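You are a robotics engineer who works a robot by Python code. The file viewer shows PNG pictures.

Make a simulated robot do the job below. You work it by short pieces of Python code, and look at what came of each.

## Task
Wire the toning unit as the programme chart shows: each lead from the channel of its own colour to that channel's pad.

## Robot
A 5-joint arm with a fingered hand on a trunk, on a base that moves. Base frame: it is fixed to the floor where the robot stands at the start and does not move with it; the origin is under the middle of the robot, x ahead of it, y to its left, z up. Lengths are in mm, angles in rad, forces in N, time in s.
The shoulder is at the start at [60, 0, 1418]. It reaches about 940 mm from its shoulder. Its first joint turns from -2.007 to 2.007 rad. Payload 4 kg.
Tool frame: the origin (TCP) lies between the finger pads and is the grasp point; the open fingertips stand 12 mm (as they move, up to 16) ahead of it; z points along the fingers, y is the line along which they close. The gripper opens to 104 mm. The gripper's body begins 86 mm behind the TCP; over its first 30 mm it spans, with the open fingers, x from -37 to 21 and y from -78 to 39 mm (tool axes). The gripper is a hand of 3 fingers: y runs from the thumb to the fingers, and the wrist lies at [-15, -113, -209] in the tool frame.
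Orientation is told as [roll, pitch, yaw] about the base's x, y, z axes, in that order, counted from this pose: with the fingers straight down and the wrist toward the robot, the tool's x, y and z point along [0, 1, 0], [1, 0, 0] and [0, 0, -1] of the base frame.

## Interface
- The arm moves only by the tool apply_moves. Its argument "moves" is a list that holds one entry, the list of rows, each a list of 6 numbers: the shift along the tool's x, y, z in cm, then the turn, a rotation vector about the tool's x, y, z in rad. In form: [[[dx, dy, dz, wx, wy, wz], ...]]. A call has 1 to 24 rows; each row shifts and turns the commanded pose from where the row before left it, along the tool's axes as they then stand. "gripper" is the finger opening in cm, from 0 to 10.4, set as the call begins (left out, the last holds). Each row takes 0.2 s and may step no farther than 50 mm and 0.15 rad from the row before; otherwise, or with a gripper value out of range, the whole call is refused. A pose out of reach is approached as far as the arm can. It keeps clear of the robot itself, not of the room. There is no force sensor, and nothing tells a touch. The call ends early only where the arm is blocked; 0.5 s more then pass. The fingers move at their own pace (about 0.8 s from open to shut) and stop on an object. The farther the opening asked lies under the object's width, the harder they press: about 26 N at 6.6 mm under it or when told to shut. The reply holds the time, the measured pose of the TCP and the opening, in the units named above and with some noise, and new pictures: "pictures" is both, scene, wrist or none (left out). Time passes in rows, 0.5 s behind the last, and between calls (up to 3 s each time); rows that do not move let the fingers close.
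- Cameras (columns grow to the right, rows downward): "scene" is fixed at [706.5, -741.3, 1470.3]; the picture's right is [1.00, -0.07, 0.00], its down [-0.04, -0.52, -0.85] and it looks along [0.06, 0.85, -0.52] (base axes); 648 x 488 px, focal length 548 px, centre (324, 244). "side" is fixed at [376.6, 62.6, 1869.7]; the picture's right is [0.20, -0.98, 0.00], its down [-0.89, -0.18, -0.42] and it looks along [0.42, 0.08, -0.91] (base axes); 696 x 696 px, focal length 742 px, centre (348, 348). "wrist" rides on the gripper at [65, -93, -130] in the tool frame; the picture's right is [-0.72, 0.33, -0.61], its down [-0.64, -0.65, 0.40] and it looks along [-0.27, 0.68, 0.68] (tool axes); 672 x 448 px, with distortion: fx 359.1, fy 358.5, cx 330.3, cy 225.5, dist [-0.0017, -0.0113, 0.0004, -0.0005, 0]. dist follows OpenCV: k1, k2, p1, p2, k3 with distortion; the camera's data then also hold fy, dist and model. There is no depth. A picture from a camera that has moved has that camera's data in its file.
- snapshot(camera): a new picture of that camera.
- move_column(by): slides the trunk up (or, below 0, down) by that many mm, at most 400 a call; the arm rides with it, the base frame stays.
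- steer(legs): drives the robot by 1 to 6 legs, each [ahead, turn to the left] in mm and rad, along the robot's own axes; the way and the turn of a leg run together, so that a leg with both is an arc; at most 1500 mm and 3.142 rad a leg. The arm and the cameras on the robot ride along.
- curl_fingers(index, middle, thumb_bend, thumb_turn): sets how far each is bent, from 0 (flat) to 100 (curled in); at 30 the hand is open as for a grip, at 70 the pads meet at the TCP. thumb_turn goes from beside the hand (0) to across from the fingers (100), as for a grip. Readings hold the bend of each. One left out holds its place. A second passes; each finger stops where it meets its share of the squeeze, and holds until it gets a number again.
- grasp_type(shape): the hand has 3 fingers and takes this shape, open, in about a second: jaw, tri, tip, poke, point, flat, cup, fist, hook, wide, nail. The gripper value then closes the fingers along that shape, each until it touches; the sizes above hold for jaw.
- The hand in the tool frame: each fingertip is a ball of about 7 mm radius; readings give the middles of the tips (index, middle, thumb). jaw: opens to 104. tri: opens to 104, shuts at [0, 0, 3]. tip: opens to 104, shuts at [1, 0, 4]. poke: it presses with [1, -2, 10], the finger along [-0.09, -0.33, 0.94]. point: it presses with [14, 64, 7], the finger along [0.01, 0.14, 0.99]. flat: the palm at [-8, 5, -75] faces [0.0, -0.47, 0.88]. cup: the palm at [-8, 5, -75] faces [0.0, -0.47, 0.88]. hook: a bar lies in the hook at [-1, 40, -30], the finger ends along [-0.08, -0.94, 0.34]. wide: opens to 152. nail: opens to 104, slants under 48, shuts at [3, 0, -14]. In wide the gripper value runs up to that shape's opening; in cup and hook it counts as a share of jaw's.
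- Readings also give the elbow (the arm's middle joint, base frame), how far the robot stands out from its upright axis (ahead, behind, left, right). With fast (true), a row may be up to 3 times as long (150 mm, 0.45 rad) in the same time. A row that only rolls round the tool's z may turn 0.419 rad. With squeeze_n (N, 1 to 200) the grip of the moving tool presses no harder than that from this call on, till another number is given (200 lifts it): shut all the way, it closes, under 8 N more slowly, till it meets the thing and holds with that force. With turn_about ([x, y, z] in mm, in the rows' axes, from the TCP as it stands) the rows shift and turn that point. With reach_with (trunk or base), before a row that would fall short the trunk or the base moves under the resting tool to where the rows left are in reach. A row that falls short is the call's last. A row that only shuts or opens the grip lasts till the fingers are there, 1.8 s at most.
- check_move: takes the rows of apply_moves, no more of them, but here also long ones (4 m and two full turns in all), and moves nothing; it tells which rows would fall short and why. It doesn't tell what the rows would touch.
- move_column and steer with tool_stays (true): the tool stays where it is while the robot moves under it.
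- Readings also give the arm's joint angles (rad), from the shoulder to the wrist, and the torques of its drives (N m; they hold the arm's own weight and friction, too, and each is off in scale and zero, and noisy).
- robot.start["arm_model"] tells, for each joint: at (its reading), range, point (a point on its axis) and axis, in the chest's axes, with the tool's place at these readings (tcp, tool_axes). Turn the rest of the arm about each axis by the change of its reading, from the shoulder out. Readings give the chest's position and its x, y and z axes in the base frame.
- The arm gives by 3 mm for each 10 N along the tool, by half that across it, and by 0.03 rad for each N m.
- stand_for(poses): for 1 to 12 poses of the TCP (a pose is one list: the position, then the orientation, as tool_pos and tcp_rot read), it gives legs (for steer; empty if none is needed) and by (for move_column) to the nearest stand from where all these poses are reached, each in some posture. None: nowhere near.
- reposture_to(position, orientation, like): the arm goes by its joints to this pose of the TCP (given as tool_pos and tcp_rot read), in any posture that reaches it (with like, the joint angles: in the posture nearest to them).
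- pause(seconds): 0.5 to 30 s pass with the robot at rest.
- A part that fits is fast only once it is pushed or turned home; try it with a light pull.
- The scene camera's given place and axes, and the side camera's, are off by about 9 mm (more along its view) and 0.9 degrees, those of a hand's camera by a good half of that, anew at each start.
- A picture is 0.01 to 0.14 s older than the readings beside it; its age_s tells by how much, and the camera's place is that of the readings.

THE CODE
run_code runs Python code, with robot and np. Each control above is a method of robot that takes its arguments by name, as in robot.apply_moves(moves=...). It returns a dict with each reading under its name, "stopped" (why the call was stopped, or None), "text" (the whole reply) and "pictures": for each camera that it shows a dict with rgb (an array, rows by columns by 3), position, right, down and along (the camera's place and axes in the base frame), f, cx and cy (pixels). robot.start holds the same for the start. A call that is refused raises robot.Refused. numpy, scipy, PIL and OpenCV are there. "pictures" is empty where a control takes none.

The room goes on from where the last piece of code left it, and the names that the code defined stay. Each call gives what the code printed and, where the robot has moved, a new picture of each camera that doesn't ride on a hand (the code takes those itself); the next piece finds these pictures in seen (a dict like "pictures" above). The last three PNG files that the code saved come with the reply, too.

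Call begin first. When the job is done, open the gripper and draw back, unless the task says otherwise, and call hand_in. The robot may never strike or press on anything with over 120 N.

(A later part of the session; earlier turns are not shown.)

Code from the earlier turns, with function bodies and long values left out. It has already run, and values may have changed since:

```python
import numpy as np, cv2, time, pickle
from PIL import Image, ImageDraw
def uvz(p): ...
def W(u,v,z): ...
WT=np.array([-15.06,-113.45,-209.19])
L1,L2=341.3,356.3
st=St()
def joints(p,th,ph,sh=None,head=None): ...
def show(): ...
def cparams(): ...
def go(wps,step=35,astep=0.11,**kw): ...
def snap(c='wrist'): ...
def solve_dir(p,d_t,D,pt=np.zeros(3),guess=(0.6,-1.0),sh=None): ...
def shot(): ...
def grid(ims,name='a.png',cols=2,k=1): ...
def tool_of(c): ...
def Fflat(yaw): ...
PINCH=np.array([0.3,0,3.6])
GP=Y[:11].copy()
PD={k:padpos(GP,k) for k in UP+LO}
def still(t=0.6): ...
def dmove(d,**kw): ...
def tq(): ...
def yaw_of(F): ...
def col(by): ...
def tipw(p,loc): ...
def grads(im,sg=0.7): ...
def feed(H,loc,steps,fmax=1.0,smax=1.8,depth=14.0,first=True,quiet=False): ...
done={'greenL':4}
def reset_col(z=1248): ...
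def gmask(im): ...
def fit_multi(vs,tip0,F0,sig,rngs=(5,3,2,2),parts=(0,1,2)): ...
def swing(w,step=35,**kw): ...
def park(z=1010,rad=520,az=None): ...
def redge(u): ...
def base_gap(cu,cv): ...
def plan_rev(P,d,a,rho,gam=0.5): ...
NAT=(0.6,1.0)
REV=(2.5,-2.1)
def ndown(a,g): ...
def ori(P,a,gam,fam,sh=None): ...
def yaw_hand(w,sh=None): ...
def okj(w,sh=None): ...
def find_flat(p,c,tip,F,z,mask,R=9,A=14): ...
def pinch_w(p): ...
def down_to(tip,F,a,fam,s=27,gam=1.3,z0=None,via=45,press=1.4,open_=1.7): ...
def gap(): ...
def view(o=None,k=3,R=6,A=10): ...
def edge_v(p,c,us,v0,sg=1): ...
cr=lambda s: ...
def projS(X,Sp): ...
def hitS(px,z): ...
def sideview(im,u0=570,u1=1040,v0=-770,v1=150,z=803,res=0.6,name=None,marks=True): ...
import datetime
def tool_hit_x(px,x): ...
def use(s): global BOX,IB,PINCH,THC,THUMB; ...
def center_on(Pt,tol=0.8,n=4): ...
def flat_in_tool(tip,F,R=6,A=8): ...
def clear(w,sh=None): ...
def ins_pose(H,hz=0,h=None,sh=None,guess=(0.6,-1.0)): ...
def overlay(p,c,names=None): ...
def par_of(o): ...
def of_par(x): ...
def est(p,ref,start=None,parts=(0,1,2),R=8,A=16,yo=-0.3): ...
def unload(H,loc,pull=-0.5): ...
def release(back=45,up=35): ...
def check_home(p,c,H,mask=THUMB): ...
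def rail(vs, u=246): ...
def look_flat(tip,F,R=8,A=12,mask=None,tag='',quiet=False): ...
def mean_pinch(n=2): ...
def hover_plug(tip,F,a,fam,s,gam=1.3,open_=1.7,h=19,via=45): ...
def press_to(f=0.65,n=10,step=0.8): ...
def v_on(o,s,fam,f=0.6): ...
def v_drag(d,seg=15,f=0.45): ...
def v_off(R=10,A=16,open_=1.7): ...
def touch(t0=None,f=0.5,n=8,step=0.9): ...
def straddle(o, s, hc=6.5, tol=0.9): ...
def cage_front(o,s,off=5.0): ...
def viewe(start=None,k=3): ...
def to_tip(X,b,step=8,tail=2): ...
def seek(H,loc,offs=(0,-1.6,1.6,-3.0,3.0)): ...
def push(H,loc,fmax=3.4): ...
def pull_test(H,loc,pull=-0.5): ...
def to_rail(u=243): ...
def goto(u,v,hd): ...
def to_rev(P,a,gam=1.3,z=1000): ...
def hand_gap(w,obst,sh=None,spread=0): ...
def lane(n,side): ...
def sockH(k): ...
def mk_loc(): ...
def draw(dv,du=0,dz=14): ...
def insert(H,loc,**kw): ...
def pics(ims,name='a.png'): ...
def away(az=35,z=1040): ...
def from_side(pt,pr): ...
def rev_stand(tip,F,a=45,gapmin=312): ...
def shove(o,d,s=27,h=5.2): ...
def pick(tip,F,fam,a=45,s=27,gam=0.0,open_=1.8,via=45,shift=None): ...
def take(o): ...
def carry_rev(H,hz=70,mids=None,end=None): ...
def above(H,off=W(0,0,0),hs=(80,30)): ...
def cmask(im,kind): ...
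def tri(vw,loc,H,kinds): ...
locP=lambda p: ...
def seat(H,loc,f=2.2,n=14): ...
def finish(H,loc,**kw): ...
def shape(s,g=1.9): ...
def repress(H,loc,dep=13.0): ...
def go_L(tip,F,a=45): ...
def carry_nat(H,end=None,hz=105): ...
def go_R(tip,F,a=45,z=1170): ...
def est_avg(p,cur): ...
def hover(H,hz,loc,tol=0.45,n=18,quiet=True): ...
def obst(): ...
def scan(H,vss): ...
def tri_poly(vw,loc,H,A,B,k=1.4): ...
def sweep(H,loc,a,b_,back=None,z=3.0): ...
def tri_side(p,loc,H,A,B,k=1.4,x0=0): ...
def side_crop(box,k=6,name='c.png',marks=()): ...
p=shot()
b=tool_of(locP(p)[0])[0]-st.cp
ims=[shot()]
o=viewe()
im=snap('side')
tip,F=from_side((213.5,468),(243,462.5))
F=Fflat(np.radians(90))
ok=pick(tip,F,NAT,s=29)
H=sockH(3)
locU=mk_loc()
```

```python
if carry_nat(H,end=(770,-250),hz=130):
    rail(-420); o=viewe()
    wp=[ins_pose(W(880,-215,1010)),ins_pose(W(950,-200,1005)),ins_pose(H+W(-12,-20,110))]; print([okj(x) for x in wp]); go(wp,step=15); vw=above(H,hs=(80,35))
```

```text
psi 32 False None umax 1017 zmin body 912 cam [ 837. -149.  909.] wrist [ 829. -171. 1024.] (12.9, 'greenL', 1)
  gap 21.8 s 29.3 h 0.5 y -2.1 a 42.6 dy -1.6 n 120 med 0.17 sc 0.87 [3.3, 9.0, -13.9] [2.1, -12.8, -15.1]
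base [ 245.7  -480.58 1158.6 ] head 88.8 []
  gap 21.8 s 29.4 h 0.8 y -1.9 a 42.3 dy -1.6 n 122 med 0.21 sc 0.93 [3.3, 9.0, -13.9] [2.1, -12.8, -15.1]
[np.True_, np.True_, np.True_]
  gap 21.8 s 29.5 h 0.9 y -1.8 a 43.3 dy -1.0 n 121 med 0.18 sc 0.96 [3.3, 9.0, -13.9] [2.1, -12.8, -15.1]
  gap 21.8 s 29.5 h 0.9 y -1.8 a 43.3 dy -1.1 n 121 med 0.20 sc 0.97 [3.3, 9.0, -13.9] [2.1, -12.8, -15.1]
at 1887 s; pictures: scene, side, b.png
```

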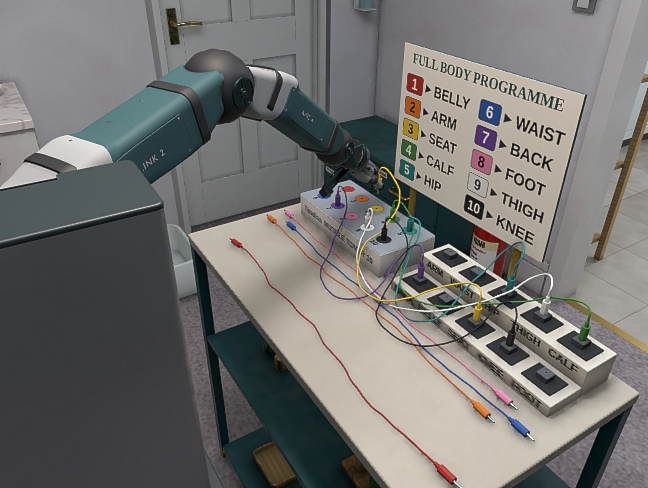

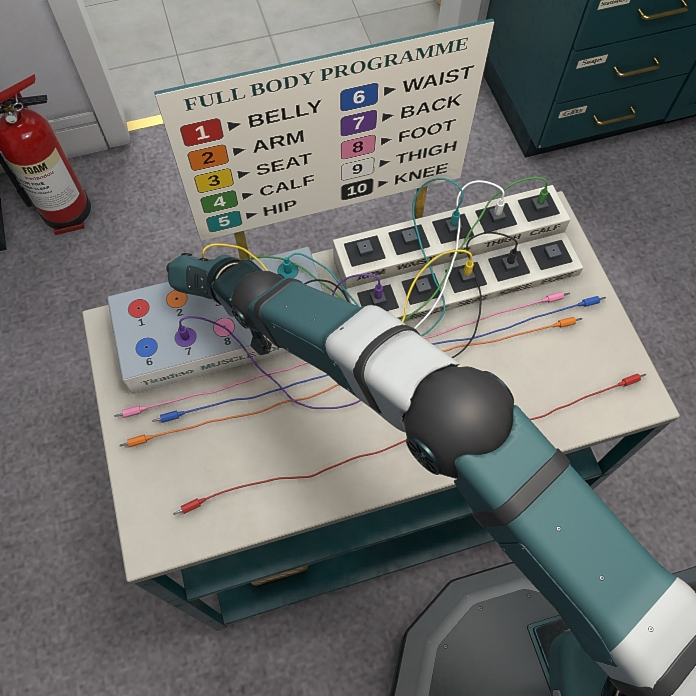

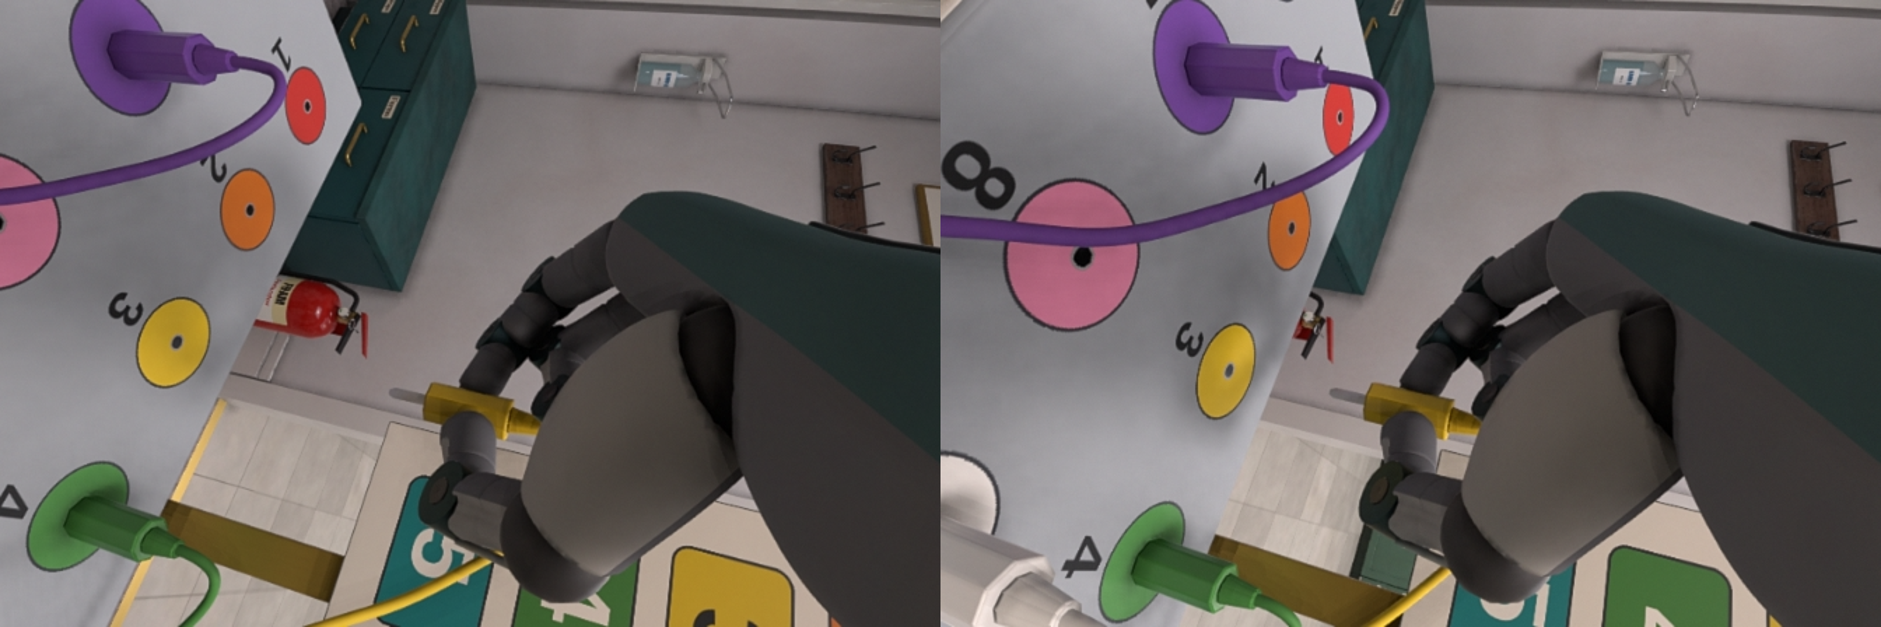

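```python
ok=insert(H,locU); print(ok); pics(st.ims)
if ok:
    done['yellowL']=3; away(az=80); im=snap('side'); sideview(im,600,1040,-750,140,z=806,res=0.55,name='b.png'); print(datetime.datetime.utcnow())
```

```text
hover 0.8 0.3 err [-0.2 -0.1 -0.6] n4 tilt 0.8 s 29.5 h 1.2 y -1.4 a 42.6 dy -1.9 n 121 med 0.18 sc 0.96
off 0.0: depth 3.4 force 0.26 slip [ 0.1 -0.1  0.3] steps 4
push 4.0/0.5 5.4/0.2 5.8/0.5 6.0/0.8 8.3/0.4 8.8/0.8 8.5/1.0 8.8/1.1 8.7/1.4 9.4/1.5 9.8/1.7 9.9/1.7 11.0/2.2 11.8/2.2 10.9/2.3 13.9/2.0 14.3/2.1 15.9/1.9 15.9/1.9 16.8/2.2 16.2/2.4 slip [ 0.4 -0.1  1.9] xy [0.1 0.7]
pull -1.07 hand depth 13.6 2
seat 14.4/0.7 15.9/0.2 16.0/-0.0 16.0/0.2 16.0/0.8 16.6/0.6 16.2/1.3 16.1/1.8 16.2/1.9 16.2/2.1 16.5/2.3 left 0.12
depth 13.9 tilt 1.0 n 59 med 0.07
True
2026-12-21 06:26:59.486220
at 1931 s; pictures: scene, side, a.png, b.png
```

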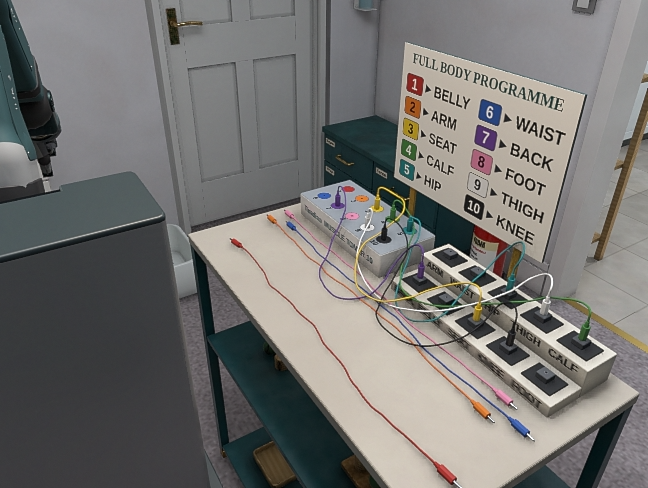

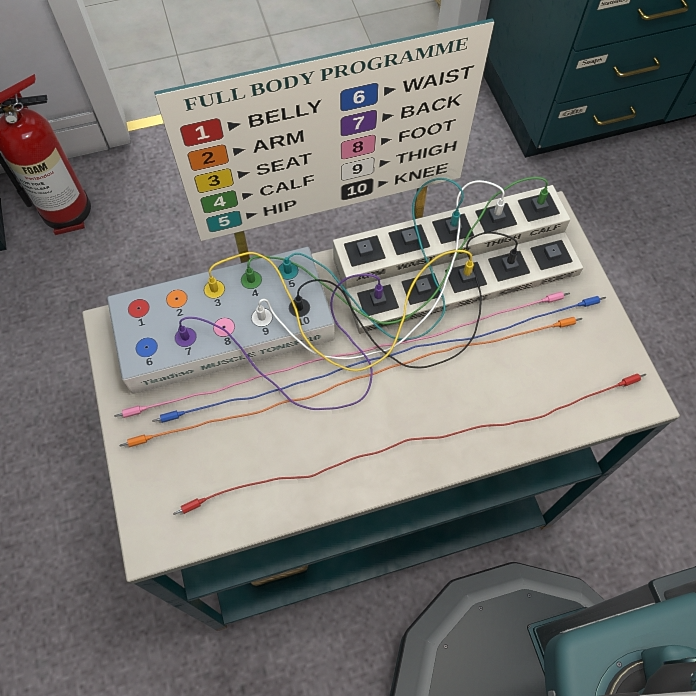

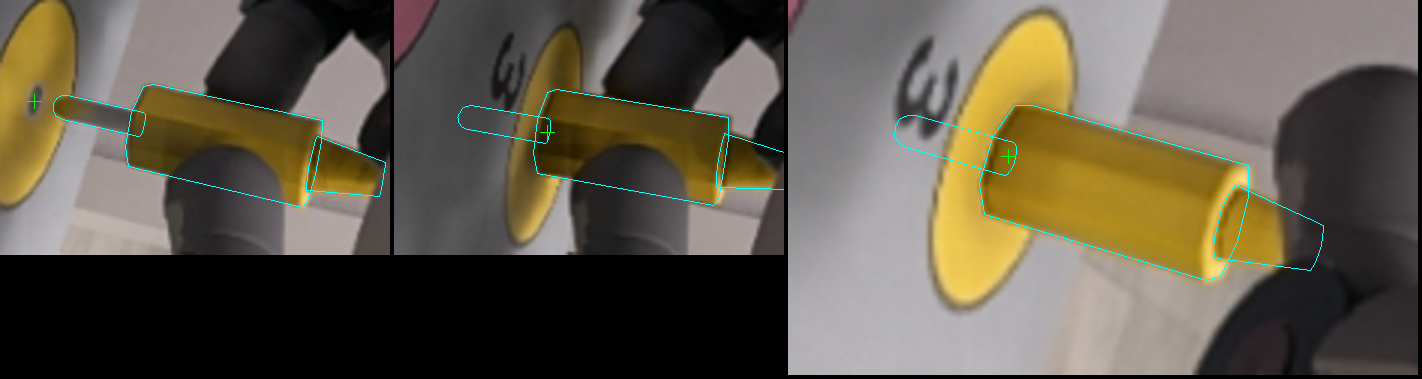

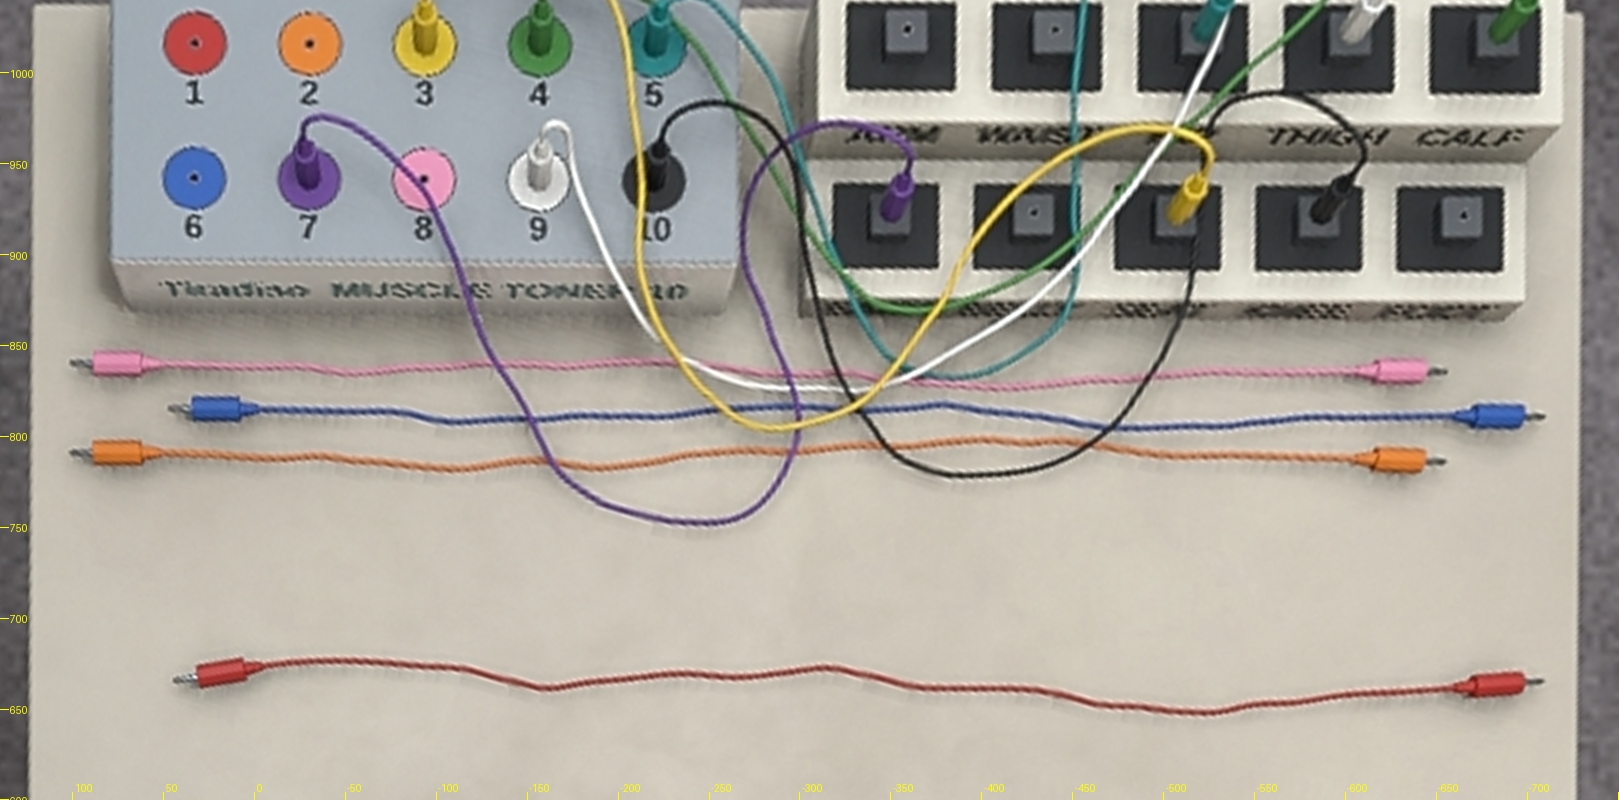

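```python
tip,F=lane('orange','L'); go_L(tip,F); ok=pick(tip,F,NAT,s=29); print(ok); pics(st.ims)
src='''
def leash(pts,step=14):
    g=tuple(cparams()[1:3]); wp=[]
    for P,D in pts:
        w=solve_dir(W(*P),st.h['F'][:,0],W(*D),pt=PINCH,guess=g); g=w[1:]; wp.append(w)
    ok=[bool(okj(w)) for w in wp]
    if not all(ok): print('not ok',ok,[np.degrees(w[1:]).round() for w in wp],[joints(*w) and (round(joints(*w)['D']),round(joints(*w)['wr'],2)) for w in wp]); return False
    go(wp,step=step,astep=0.06,tail=2); return not st.bad
'''
open('lib42.py','w').write(src); exec(src)
if ok:
    print(leash([((780,85,828),(0,1,0)),((735,150,845),(-0.35,0.9,0.1)),((650,190,900),(-0.45,0.8,0.3))])); o=viewe(); show()
```

```text
vs -474
base [ 245.19 -534.83 1137.4 ] head 89.9 []
True
skew -0.1 ok True
seen [790.8 100.2] yaw 90.0 s 29.6 h 19.1 y 10.9 a 44.9 dy -0.1 n 101 med 0.21 sc 0.74
touch 4.1/0.28 2.6/0.13 1.5/0.35 1.4/0.52 1.2/0.92
down [796.2 102.6] yaw 79.3 s 29.8 h 0.5 y -2.7 a 44.9 dy 10.2 n 130 med 0.20 sc 0.89
  gap 24.9 s 28.5 h 1.3 y -1.3 a 43.9 dy 8.7 n 117 med 0.21 sc 0.94 [3.4, 11.5, -14.1] [2.3, -13.4, -14.8]
  gap 20.1 s 29.2 h 0.4 y -1.5 a 41.8 dy 1.1 n 118 med 0.22 sc 0.95 [5.0, 8.3, -13.0] [2.9, -11.8, -14.5]
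True
not ok [True, True, False] [array([38., 58.]), array([-13.,  27.]), array([-37.,  27.])] [(626, np.float64(-0.09)), (668, np.float64(-1.06)), None]
False
  gap 20.1 s 29.1 h 0.2 y -1.7 a 41.2 dy 0.7 n 121 med 0.27 sc 0.97 [5.0, 8.3, -13.0] [2.9, -11.8, -14.5]
uvz [793.57  80.74 802.9 ] az/th/ph deg [42.42 34.44 58.79] off 0.0026 w 6.4 q [ 0.83  1.35  1.13 -0.3   1.03] sh [ 244.5  -473.29 1156.  ] head 89.9 err [ 0.84 -1.2   1.87] [-0.23  0.01 -0.05]
at 1956 s; pictures: scene, side, a.png
```

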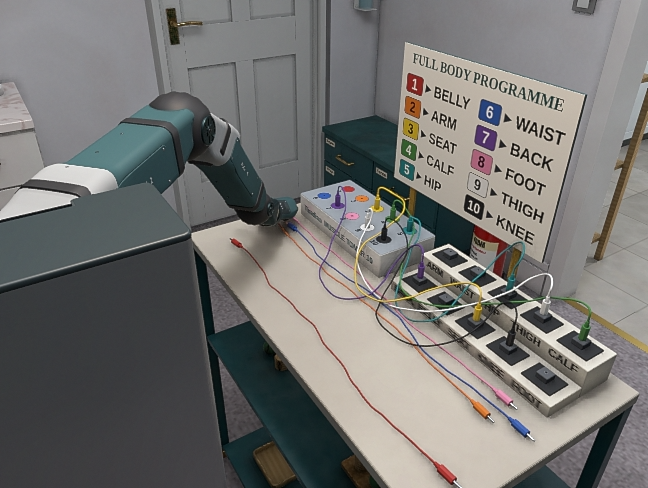

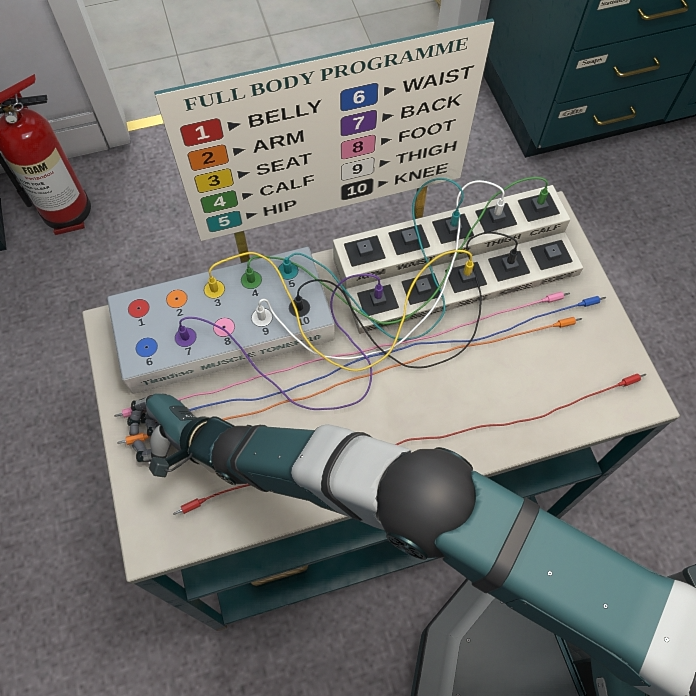

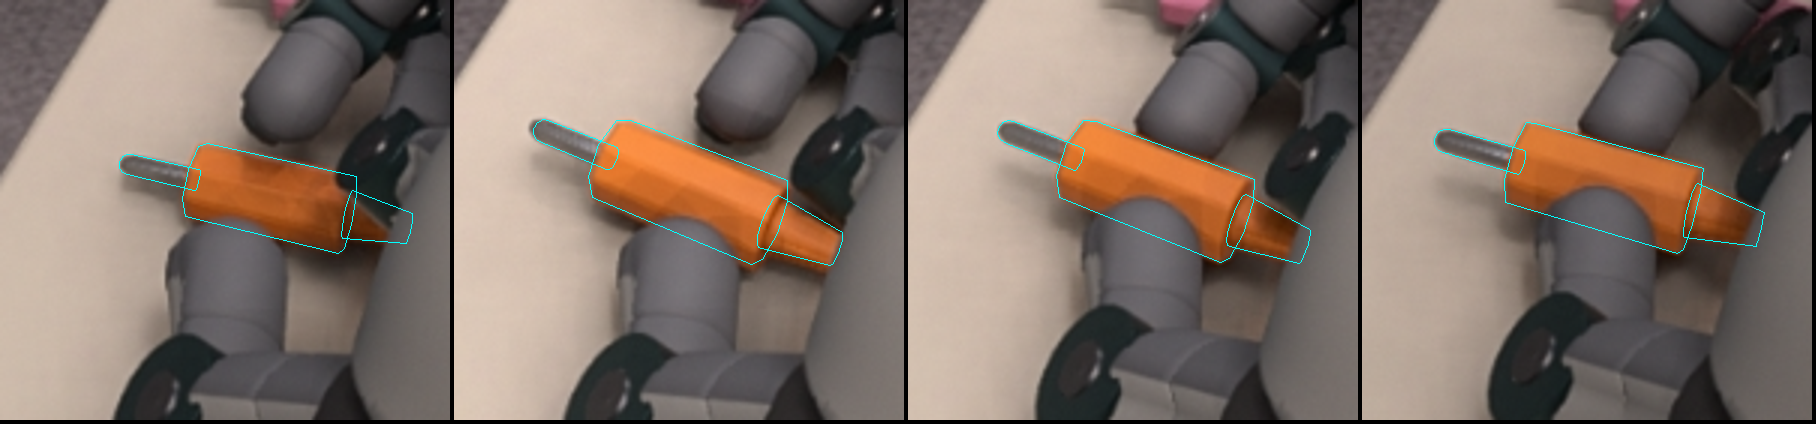

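```python
import inspect, os
import re
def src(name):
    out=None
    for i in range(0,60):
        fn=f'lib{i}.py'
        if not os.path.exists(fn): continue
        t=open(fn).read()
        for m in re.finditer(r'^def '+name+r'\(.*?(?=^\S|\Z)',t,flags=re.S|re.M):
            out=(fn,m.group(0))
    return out
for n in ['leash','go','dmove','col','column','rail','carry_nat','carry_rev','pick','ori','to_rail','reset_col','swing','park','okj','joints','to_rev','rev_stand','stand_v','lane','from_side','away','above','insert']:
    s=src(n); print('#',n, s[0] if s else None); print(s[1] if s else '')
```

```text
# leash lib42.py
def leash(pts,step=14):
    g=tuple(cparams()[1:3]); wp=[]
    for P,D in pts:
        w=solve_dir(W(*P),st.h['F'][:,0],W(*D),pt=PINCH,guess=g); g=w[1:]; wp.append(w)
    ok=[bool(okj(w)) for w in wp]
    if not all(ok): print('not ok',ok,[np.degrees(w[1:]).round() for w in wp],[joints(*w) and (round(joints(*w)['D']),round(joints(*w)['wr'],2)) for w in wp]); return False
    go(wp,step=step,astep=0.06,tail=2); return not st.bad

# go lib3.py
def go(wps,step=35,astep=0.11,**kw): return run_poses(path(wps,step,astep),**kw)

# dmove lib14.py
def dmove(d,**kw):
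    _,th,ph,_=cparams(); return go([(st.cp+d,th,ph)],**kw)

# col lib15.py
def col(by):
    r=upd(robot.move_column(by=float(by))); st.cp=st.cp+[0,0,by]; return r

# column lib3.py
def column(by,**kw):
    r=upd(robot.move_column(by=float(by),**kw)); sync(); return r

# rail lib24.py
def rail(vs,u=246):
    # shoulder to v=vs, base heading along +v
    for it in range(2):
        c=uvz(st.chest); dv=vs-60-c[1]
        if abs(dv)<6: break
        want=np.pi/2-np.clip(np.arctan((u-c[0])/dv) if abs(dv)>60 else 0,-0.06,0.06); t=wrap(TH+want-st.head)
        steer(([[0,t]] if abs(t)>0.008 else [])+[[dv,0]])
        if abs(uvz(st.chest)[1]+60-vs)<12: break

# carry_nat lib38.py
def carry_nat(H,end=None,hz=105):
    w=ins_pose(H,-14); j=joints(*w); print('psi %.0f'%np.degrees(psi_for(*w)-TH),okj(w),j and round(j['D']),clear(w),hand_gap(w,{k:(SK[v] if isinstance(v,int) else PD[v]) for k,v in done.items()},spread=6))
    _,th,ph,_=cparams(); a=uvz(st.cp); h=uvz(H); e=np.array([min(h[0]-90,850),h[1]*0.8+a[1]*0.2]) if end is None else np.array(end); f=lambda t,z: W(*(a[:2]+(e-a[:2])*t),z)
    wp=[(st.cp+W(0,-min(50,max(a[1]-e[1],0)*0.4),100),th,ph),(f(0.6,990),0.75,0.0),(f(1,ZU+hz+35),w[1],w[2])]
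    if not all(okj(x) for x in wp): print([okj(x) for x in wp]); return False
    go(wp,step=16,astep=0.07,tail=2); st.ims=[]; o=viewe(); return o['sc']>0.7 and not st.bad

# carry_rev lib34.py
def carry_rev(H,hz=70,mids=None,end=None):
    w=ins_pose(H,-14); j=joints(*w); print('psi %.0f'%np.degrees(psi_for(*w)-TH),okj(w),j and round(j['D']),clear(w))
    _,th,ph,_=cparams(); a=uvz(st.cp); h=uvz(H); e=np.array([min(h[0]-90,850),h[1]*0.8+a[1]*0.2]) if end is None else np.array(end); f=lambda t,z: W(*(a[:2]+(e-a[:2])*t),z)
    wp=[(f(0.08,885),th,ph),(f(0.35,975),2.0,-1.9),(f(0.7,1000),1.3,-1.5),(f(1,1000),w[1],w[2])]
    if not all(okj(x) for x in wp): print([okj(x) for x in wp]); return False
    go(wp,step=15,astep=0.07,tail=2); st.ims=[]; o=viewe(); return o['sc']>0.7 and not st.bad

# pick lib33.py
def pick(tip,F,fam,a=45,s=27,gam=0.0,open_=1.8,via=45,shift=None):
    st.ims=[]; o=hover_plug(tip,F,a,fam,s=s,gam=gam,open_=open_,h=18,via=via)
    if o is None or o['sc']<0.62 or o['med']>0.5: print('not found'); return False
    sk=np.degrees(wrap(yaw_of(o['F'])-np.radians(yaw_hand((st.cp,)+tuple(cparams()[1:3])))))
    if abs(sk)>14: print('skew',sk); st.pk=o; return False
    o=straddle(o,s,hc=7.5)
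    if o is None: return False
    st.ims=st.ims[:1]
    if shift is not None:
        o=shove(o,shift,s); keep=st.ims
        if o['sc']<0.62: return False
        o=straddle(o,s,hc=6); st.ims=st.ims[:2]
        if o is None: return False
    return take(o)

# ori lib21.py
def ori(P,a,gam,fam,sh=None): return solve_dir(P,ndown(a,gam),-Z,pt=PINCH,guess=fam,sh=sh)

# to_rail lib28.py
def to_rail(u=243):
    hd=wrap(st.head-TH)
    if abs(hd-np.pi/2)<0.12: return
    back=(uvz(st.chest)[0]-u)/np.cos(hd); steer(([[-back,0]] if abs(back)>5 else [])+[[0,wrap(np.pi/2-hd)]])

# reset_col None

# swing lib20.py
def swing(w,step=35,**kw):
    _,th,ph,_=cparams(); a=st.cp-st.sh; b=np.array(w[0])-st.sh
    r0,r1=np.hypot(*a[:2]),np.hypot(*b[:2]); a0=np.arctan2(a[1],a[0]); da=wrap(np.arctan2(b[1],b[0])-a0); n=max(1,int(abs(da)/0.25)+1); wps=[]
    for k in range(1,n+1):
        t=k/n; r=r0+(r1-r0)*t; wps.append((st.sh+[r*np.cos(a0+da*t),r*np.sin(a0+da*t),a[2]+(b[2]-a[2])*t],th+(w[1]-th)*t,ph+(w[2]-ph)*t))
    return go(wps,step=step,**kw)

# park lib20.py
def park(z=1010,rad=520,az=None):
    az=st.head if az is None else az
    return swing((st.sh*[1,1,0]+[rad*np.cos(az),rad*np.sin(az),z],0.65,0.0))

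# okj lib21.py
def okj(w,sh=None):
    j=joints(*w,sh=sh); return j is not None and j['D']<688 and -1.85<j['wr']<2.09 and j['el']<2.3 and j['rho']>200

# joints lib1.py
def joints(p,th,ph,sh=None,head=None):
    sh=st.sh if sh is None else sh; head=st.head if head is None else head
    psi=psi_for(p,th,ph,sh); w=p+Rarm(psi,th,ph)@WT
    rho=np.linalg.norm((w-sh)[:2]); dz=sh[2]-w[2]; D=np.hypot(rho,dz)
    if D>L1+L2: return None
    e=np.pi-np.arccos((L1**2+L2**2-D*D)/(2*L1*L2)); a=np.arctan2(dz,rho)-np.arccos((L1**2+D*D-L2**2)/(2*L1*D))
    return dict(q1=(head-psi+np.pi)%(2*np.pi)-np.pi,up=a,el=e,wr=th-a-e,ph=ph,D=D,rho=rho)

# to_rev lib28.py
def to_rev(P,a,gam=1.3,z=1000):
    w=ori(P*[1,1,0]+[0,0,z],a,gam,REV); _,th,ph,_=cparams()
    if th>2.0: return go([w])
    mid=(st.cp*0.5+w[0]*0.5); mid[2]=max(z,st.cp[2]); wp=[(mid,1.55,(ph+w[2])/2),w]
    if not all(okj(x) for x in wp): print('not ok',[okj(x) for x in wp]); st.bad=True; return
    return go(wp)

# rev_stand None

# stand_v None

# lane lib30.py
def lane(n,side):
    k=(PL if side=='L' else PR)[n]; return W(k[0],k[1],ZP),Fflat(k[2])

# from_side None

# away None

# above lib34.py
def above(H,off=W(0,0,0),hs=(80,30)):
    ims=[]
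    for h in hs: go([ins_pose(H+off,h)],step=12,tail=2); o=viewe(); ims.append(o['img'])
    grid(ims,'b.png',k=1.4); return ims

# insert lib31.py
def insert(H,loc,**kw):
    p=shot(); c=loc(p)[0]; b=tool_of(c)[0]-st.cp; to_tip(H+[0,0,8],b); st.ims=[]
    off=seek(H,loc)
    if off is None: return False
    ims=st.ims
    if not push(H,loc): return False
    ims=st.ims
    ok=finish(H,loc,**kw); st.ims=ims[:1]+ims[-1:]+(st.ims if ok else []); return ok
at 1956 s; pictures: none, as the robot has not moved
```

```python
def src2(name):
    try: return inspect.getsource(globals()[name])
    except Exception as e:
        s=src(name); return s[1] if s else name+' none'
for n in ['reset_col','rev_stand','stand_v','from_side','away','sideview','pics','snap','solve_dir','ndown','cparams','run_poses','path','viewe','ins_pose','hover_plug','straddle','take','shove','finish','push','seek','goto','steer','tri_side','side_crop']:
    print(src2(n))
print(NAT,REV,PINCH,WT,L1,L2)
```

```text
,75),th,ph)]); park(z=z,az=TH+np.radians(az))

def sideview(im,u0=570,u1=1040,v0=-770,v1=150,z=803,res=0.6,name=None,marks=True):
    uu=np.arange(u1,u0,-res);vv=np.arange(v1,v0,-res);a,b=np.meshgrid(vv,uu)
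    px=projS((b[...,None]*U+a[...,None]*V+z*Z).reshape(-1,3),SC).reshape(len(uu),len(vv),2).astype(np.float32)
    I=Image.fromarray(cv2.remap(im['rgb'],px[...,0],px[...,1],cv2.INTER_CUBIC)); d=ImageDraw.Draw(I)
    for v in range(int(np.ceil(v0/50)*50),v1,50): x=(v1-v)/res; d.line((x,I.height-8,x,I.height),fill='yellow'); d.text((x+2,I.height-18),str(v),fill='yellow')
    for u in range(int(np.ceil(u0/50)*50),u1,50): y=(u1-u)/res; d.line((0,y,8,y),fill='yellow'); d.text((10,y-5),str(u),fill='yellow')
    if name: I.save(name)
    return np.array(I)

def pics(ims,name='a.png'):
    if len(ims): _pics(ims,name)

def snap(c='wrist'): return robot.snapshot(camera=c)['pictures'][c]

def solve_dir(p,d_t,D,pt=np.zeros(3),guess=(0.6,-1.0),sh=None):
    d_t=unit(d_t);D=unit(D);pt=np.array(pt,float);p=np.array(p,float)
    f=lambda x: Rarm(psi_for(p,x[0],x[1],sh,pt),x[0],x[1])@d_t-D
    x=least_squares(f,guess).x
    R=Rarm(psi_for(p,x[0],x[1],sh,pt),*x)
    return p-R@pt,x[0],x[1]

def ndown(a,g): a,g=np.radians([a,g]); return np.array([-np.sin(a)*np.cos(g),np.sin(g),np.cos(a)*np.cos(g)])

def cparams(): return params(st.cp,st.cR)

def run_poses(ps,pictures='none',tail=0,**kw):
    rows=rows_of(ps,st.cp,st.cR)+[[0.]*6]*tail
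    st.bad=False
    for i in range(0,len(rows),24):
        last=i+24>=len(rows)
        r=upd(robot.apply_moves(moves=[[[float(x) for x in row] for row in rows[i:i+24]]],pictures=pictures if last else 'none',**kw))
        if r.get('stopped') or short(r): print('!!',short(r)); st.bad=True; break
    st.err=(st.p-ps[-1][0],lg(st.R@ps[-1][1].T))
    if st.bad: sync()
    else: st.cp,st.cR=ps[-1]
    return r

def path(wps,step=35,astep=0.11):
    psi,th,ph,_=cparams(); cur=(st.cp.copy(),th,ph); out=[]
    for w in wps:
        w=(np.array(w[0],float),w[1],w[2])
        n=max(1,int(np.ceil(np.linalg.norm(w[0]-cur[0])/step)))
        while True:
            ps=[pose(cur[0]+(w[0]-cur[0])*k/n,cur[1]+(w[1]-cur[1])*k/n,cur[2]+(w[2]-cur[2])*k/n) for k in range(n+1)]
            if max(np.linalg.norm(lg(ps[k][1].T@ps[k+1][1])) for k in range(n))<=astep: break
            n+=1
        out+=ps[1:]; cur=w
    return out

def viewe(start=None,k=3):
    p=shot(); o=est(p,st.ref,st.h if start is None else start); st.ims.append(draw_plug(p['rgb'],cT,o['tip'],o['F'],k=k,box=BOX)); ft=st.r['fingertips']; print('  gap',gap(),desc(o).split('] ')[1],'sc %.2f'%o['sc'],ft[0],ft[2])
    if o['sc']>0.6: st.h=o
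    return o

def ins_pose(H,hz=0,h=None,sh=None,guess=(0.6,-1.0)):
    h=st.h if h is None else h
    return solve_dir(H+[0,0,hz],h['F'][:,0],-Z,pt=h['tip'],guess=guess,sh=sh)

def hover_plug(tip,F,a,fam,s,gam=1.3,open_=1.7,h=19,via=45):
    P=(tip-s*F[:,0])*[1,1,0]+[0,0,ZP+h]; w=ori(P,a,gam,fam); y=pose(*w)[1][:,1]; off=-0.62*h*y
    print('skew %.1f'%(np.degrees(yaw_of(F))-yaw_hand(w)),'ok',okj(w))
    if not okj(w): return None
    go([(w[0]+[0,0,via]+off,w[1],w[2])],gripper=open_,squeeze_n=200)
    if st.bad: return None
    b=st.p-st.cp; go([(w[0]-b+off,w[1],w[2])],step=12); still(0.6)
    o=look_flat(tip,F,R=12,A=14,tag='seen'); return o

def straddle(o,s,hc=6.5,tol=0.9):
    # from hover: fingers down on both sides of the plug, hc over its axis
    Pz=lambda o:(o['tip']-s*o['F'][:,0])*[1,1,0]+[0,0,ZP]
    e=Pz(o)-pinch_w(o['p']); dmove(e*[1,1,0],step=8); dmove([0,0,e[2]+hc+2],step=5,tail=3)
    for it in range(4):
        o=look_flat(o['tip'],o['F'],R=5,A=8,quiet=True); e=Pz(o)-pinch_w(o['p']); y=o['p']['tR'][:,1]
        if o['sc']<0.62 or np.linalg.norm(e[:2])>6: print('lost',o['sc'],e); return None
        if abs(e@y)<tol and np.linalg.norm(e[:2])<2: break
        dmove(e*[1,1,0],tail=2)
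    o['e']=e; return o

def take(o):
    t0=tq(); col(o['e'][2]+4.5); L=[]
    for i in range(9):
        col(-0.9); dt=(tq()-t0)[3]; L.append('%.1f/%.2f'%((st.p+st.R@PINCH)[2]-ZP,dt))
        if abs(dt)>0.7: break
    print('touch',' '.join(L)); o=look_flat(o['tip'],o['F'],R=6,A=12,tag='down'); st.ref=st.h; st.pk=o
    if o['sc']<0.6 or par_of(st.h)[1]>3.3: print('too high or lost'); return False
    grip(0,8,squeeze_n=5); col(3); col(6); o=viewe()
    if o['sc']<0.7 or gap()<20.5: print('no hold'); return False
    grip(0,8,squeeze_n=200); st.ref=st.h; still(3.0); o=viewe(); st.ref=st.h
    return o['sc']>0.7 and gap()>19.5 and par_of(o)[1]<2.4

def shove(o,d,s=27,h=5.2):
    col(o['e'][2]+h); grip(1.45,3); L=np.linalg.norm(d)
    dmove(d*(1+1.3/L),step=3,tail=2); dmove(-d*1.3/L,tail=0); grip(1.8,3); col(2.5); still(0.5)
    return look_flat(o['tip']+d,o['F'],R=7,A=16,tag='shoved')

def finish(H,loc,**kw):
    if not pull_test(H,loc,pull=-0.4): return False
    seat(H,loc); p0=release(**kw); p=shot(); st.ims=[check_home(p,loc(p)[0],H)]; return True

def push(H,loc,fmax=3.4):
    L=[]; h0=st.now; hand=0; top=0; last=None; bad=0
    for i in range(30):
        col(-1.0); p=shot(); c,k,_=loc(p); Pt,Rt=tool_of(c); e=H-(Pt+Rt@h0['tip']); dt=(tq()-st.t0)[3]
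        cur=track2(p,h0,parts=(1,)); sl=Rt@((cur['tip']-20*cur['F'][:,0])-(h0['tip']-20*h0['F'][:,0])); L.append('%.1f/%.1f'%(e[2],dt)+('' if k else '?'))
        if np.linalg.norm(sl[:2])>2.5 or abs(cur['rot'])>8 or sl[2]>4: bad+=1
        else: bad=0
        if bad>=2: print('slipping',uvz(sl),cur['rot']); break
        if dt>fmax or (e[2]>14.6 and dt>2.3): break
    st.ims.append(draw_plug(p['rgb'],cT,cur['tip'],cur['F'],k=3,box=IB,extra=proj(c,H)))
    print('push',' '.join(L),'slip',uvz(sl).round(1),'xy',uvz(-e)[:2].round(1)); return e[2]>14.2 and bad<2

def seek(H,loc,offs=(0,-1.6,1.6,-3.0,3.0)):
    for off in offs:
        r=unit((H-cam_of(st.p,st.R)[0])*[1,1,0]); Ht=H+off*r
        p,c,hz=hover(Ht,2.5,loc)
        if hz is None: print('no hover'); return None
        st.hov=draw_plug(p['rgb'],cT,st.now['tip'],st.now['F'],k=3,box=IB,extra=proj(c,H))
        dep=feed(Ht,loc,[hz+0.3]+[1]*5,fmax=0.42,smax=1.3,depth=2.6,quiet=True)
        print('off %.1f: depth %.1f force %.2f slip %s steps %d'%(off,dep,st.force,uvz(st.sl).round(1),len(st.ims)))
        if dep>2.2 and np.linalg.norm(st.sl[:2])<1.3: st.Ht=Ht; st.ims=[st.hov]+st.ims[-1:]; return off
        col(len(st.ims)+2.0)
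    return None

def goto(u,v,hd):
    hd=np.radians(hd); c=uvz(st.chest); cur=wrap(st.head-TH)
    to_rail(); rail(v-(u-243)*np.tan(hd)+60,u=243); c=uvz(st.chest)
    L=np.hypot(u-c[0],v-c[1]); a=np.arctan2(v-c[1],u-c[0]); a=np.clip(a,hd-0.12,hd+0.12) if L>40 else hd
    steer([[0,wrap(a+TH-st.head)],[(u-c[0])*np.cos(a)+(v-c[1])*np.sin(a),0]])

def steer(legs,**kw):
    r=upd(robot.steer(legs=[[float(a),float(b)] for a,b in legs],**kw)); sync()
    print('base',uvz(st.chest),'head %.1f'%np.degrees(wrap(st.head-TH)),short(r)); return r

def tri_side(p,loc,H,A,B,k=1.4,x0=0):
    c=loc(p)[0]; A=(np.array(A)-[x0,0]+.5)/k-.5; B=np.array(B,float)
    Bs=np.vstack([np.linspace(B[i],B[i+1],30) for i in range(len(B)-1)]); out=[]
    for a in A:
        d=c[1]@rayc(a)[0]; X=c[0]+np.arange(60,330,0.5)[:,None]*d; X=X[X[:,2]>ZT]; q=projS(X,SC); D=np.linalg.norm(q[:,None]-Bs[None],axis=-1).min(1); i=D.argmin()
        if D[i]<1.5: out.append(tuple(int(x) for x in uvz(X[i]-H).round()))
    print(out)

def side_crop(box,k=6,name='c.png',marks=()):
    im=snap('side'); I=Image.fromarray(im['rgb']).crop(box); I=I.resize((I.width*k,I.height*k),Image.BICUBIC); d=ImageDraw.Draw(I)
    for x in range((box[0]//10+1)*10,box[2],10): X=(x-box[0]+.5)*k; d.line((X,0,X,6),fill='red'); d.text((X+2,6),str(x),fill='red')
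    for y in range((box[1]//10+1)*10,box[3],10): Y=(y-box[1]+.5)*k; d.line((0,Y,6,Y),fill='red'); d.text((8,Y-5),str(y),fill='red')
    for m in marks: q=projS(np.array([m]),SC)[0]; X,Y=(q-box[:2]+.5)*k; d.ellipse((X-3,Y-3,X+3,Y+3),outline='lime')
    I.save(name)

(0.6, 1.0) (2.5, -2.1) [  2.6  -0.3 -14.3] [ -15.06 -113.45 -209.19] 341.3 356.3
at 1956 s; pictures: none, as the robot has not moved
```

```python
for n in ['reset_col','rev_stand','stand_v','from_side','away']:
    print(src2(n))
im=snap('side'); sideview(im,u0=540,u1=1040,v0=-790,v1=160,res=0.6,name='a.png')
sc=snap('scene'); Image.fromarray(sc['rgb']).resize((1296,976),Image.BICUBIC).save('b.png')
wi=snap('wrist'); Image.fromarray(wi['rgb']).resize((1344,896),Image.BICUBIC).save('c.png')
print(uvz(st.cp),uvz(st.sh),np.degrees(cparams()[1:3]),{k:uvz(v).round() for k,v in PD.items()},{k:uvz(sockH(k)).round() for k in range(1,11)})
```

```text
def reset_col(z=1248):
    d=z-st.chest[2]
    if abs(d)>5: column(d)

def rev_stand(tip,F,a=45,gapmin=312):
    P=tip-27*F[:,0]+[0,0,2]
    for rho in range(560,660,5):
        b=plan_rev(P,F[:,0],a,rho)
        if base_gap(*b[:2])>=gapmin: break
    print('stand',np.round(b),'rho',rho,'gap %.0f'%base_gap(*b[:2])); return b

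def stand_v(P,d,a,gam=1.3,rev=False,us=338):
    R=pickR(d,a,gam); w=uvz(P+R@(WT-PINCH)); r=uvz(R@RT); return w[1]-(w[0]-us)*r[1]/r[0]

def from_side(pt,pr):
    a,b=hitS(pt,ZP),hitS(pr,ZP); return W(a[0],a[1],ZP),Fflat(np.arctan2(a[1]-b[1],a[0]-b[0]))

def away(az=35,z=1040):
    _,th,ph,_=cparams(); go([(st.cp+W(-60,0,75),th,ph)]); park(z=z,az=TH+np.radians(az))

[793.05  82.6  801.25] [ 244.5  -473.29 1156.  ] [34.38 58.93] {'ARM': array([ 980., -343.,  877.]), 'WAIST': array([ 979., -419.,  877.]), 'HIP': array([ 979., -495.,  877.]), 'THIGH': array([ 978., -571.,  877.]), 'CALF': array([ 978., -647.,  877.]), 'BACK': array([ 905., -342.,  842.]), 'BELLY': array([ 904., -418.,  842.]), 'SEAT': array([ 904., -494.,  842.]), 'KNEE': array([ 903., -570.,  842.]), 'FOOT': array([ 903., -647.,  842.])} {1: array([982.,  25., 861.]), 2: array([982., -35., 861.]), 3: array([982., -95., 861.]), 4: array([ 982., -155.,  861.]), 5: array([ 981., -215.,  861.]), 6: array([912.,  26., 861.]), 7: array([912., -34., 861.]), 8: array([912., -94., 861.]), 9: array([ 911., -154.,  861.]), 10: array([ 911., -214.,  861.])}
at 1956 s; pictures: a.png, b.png, c.png
```

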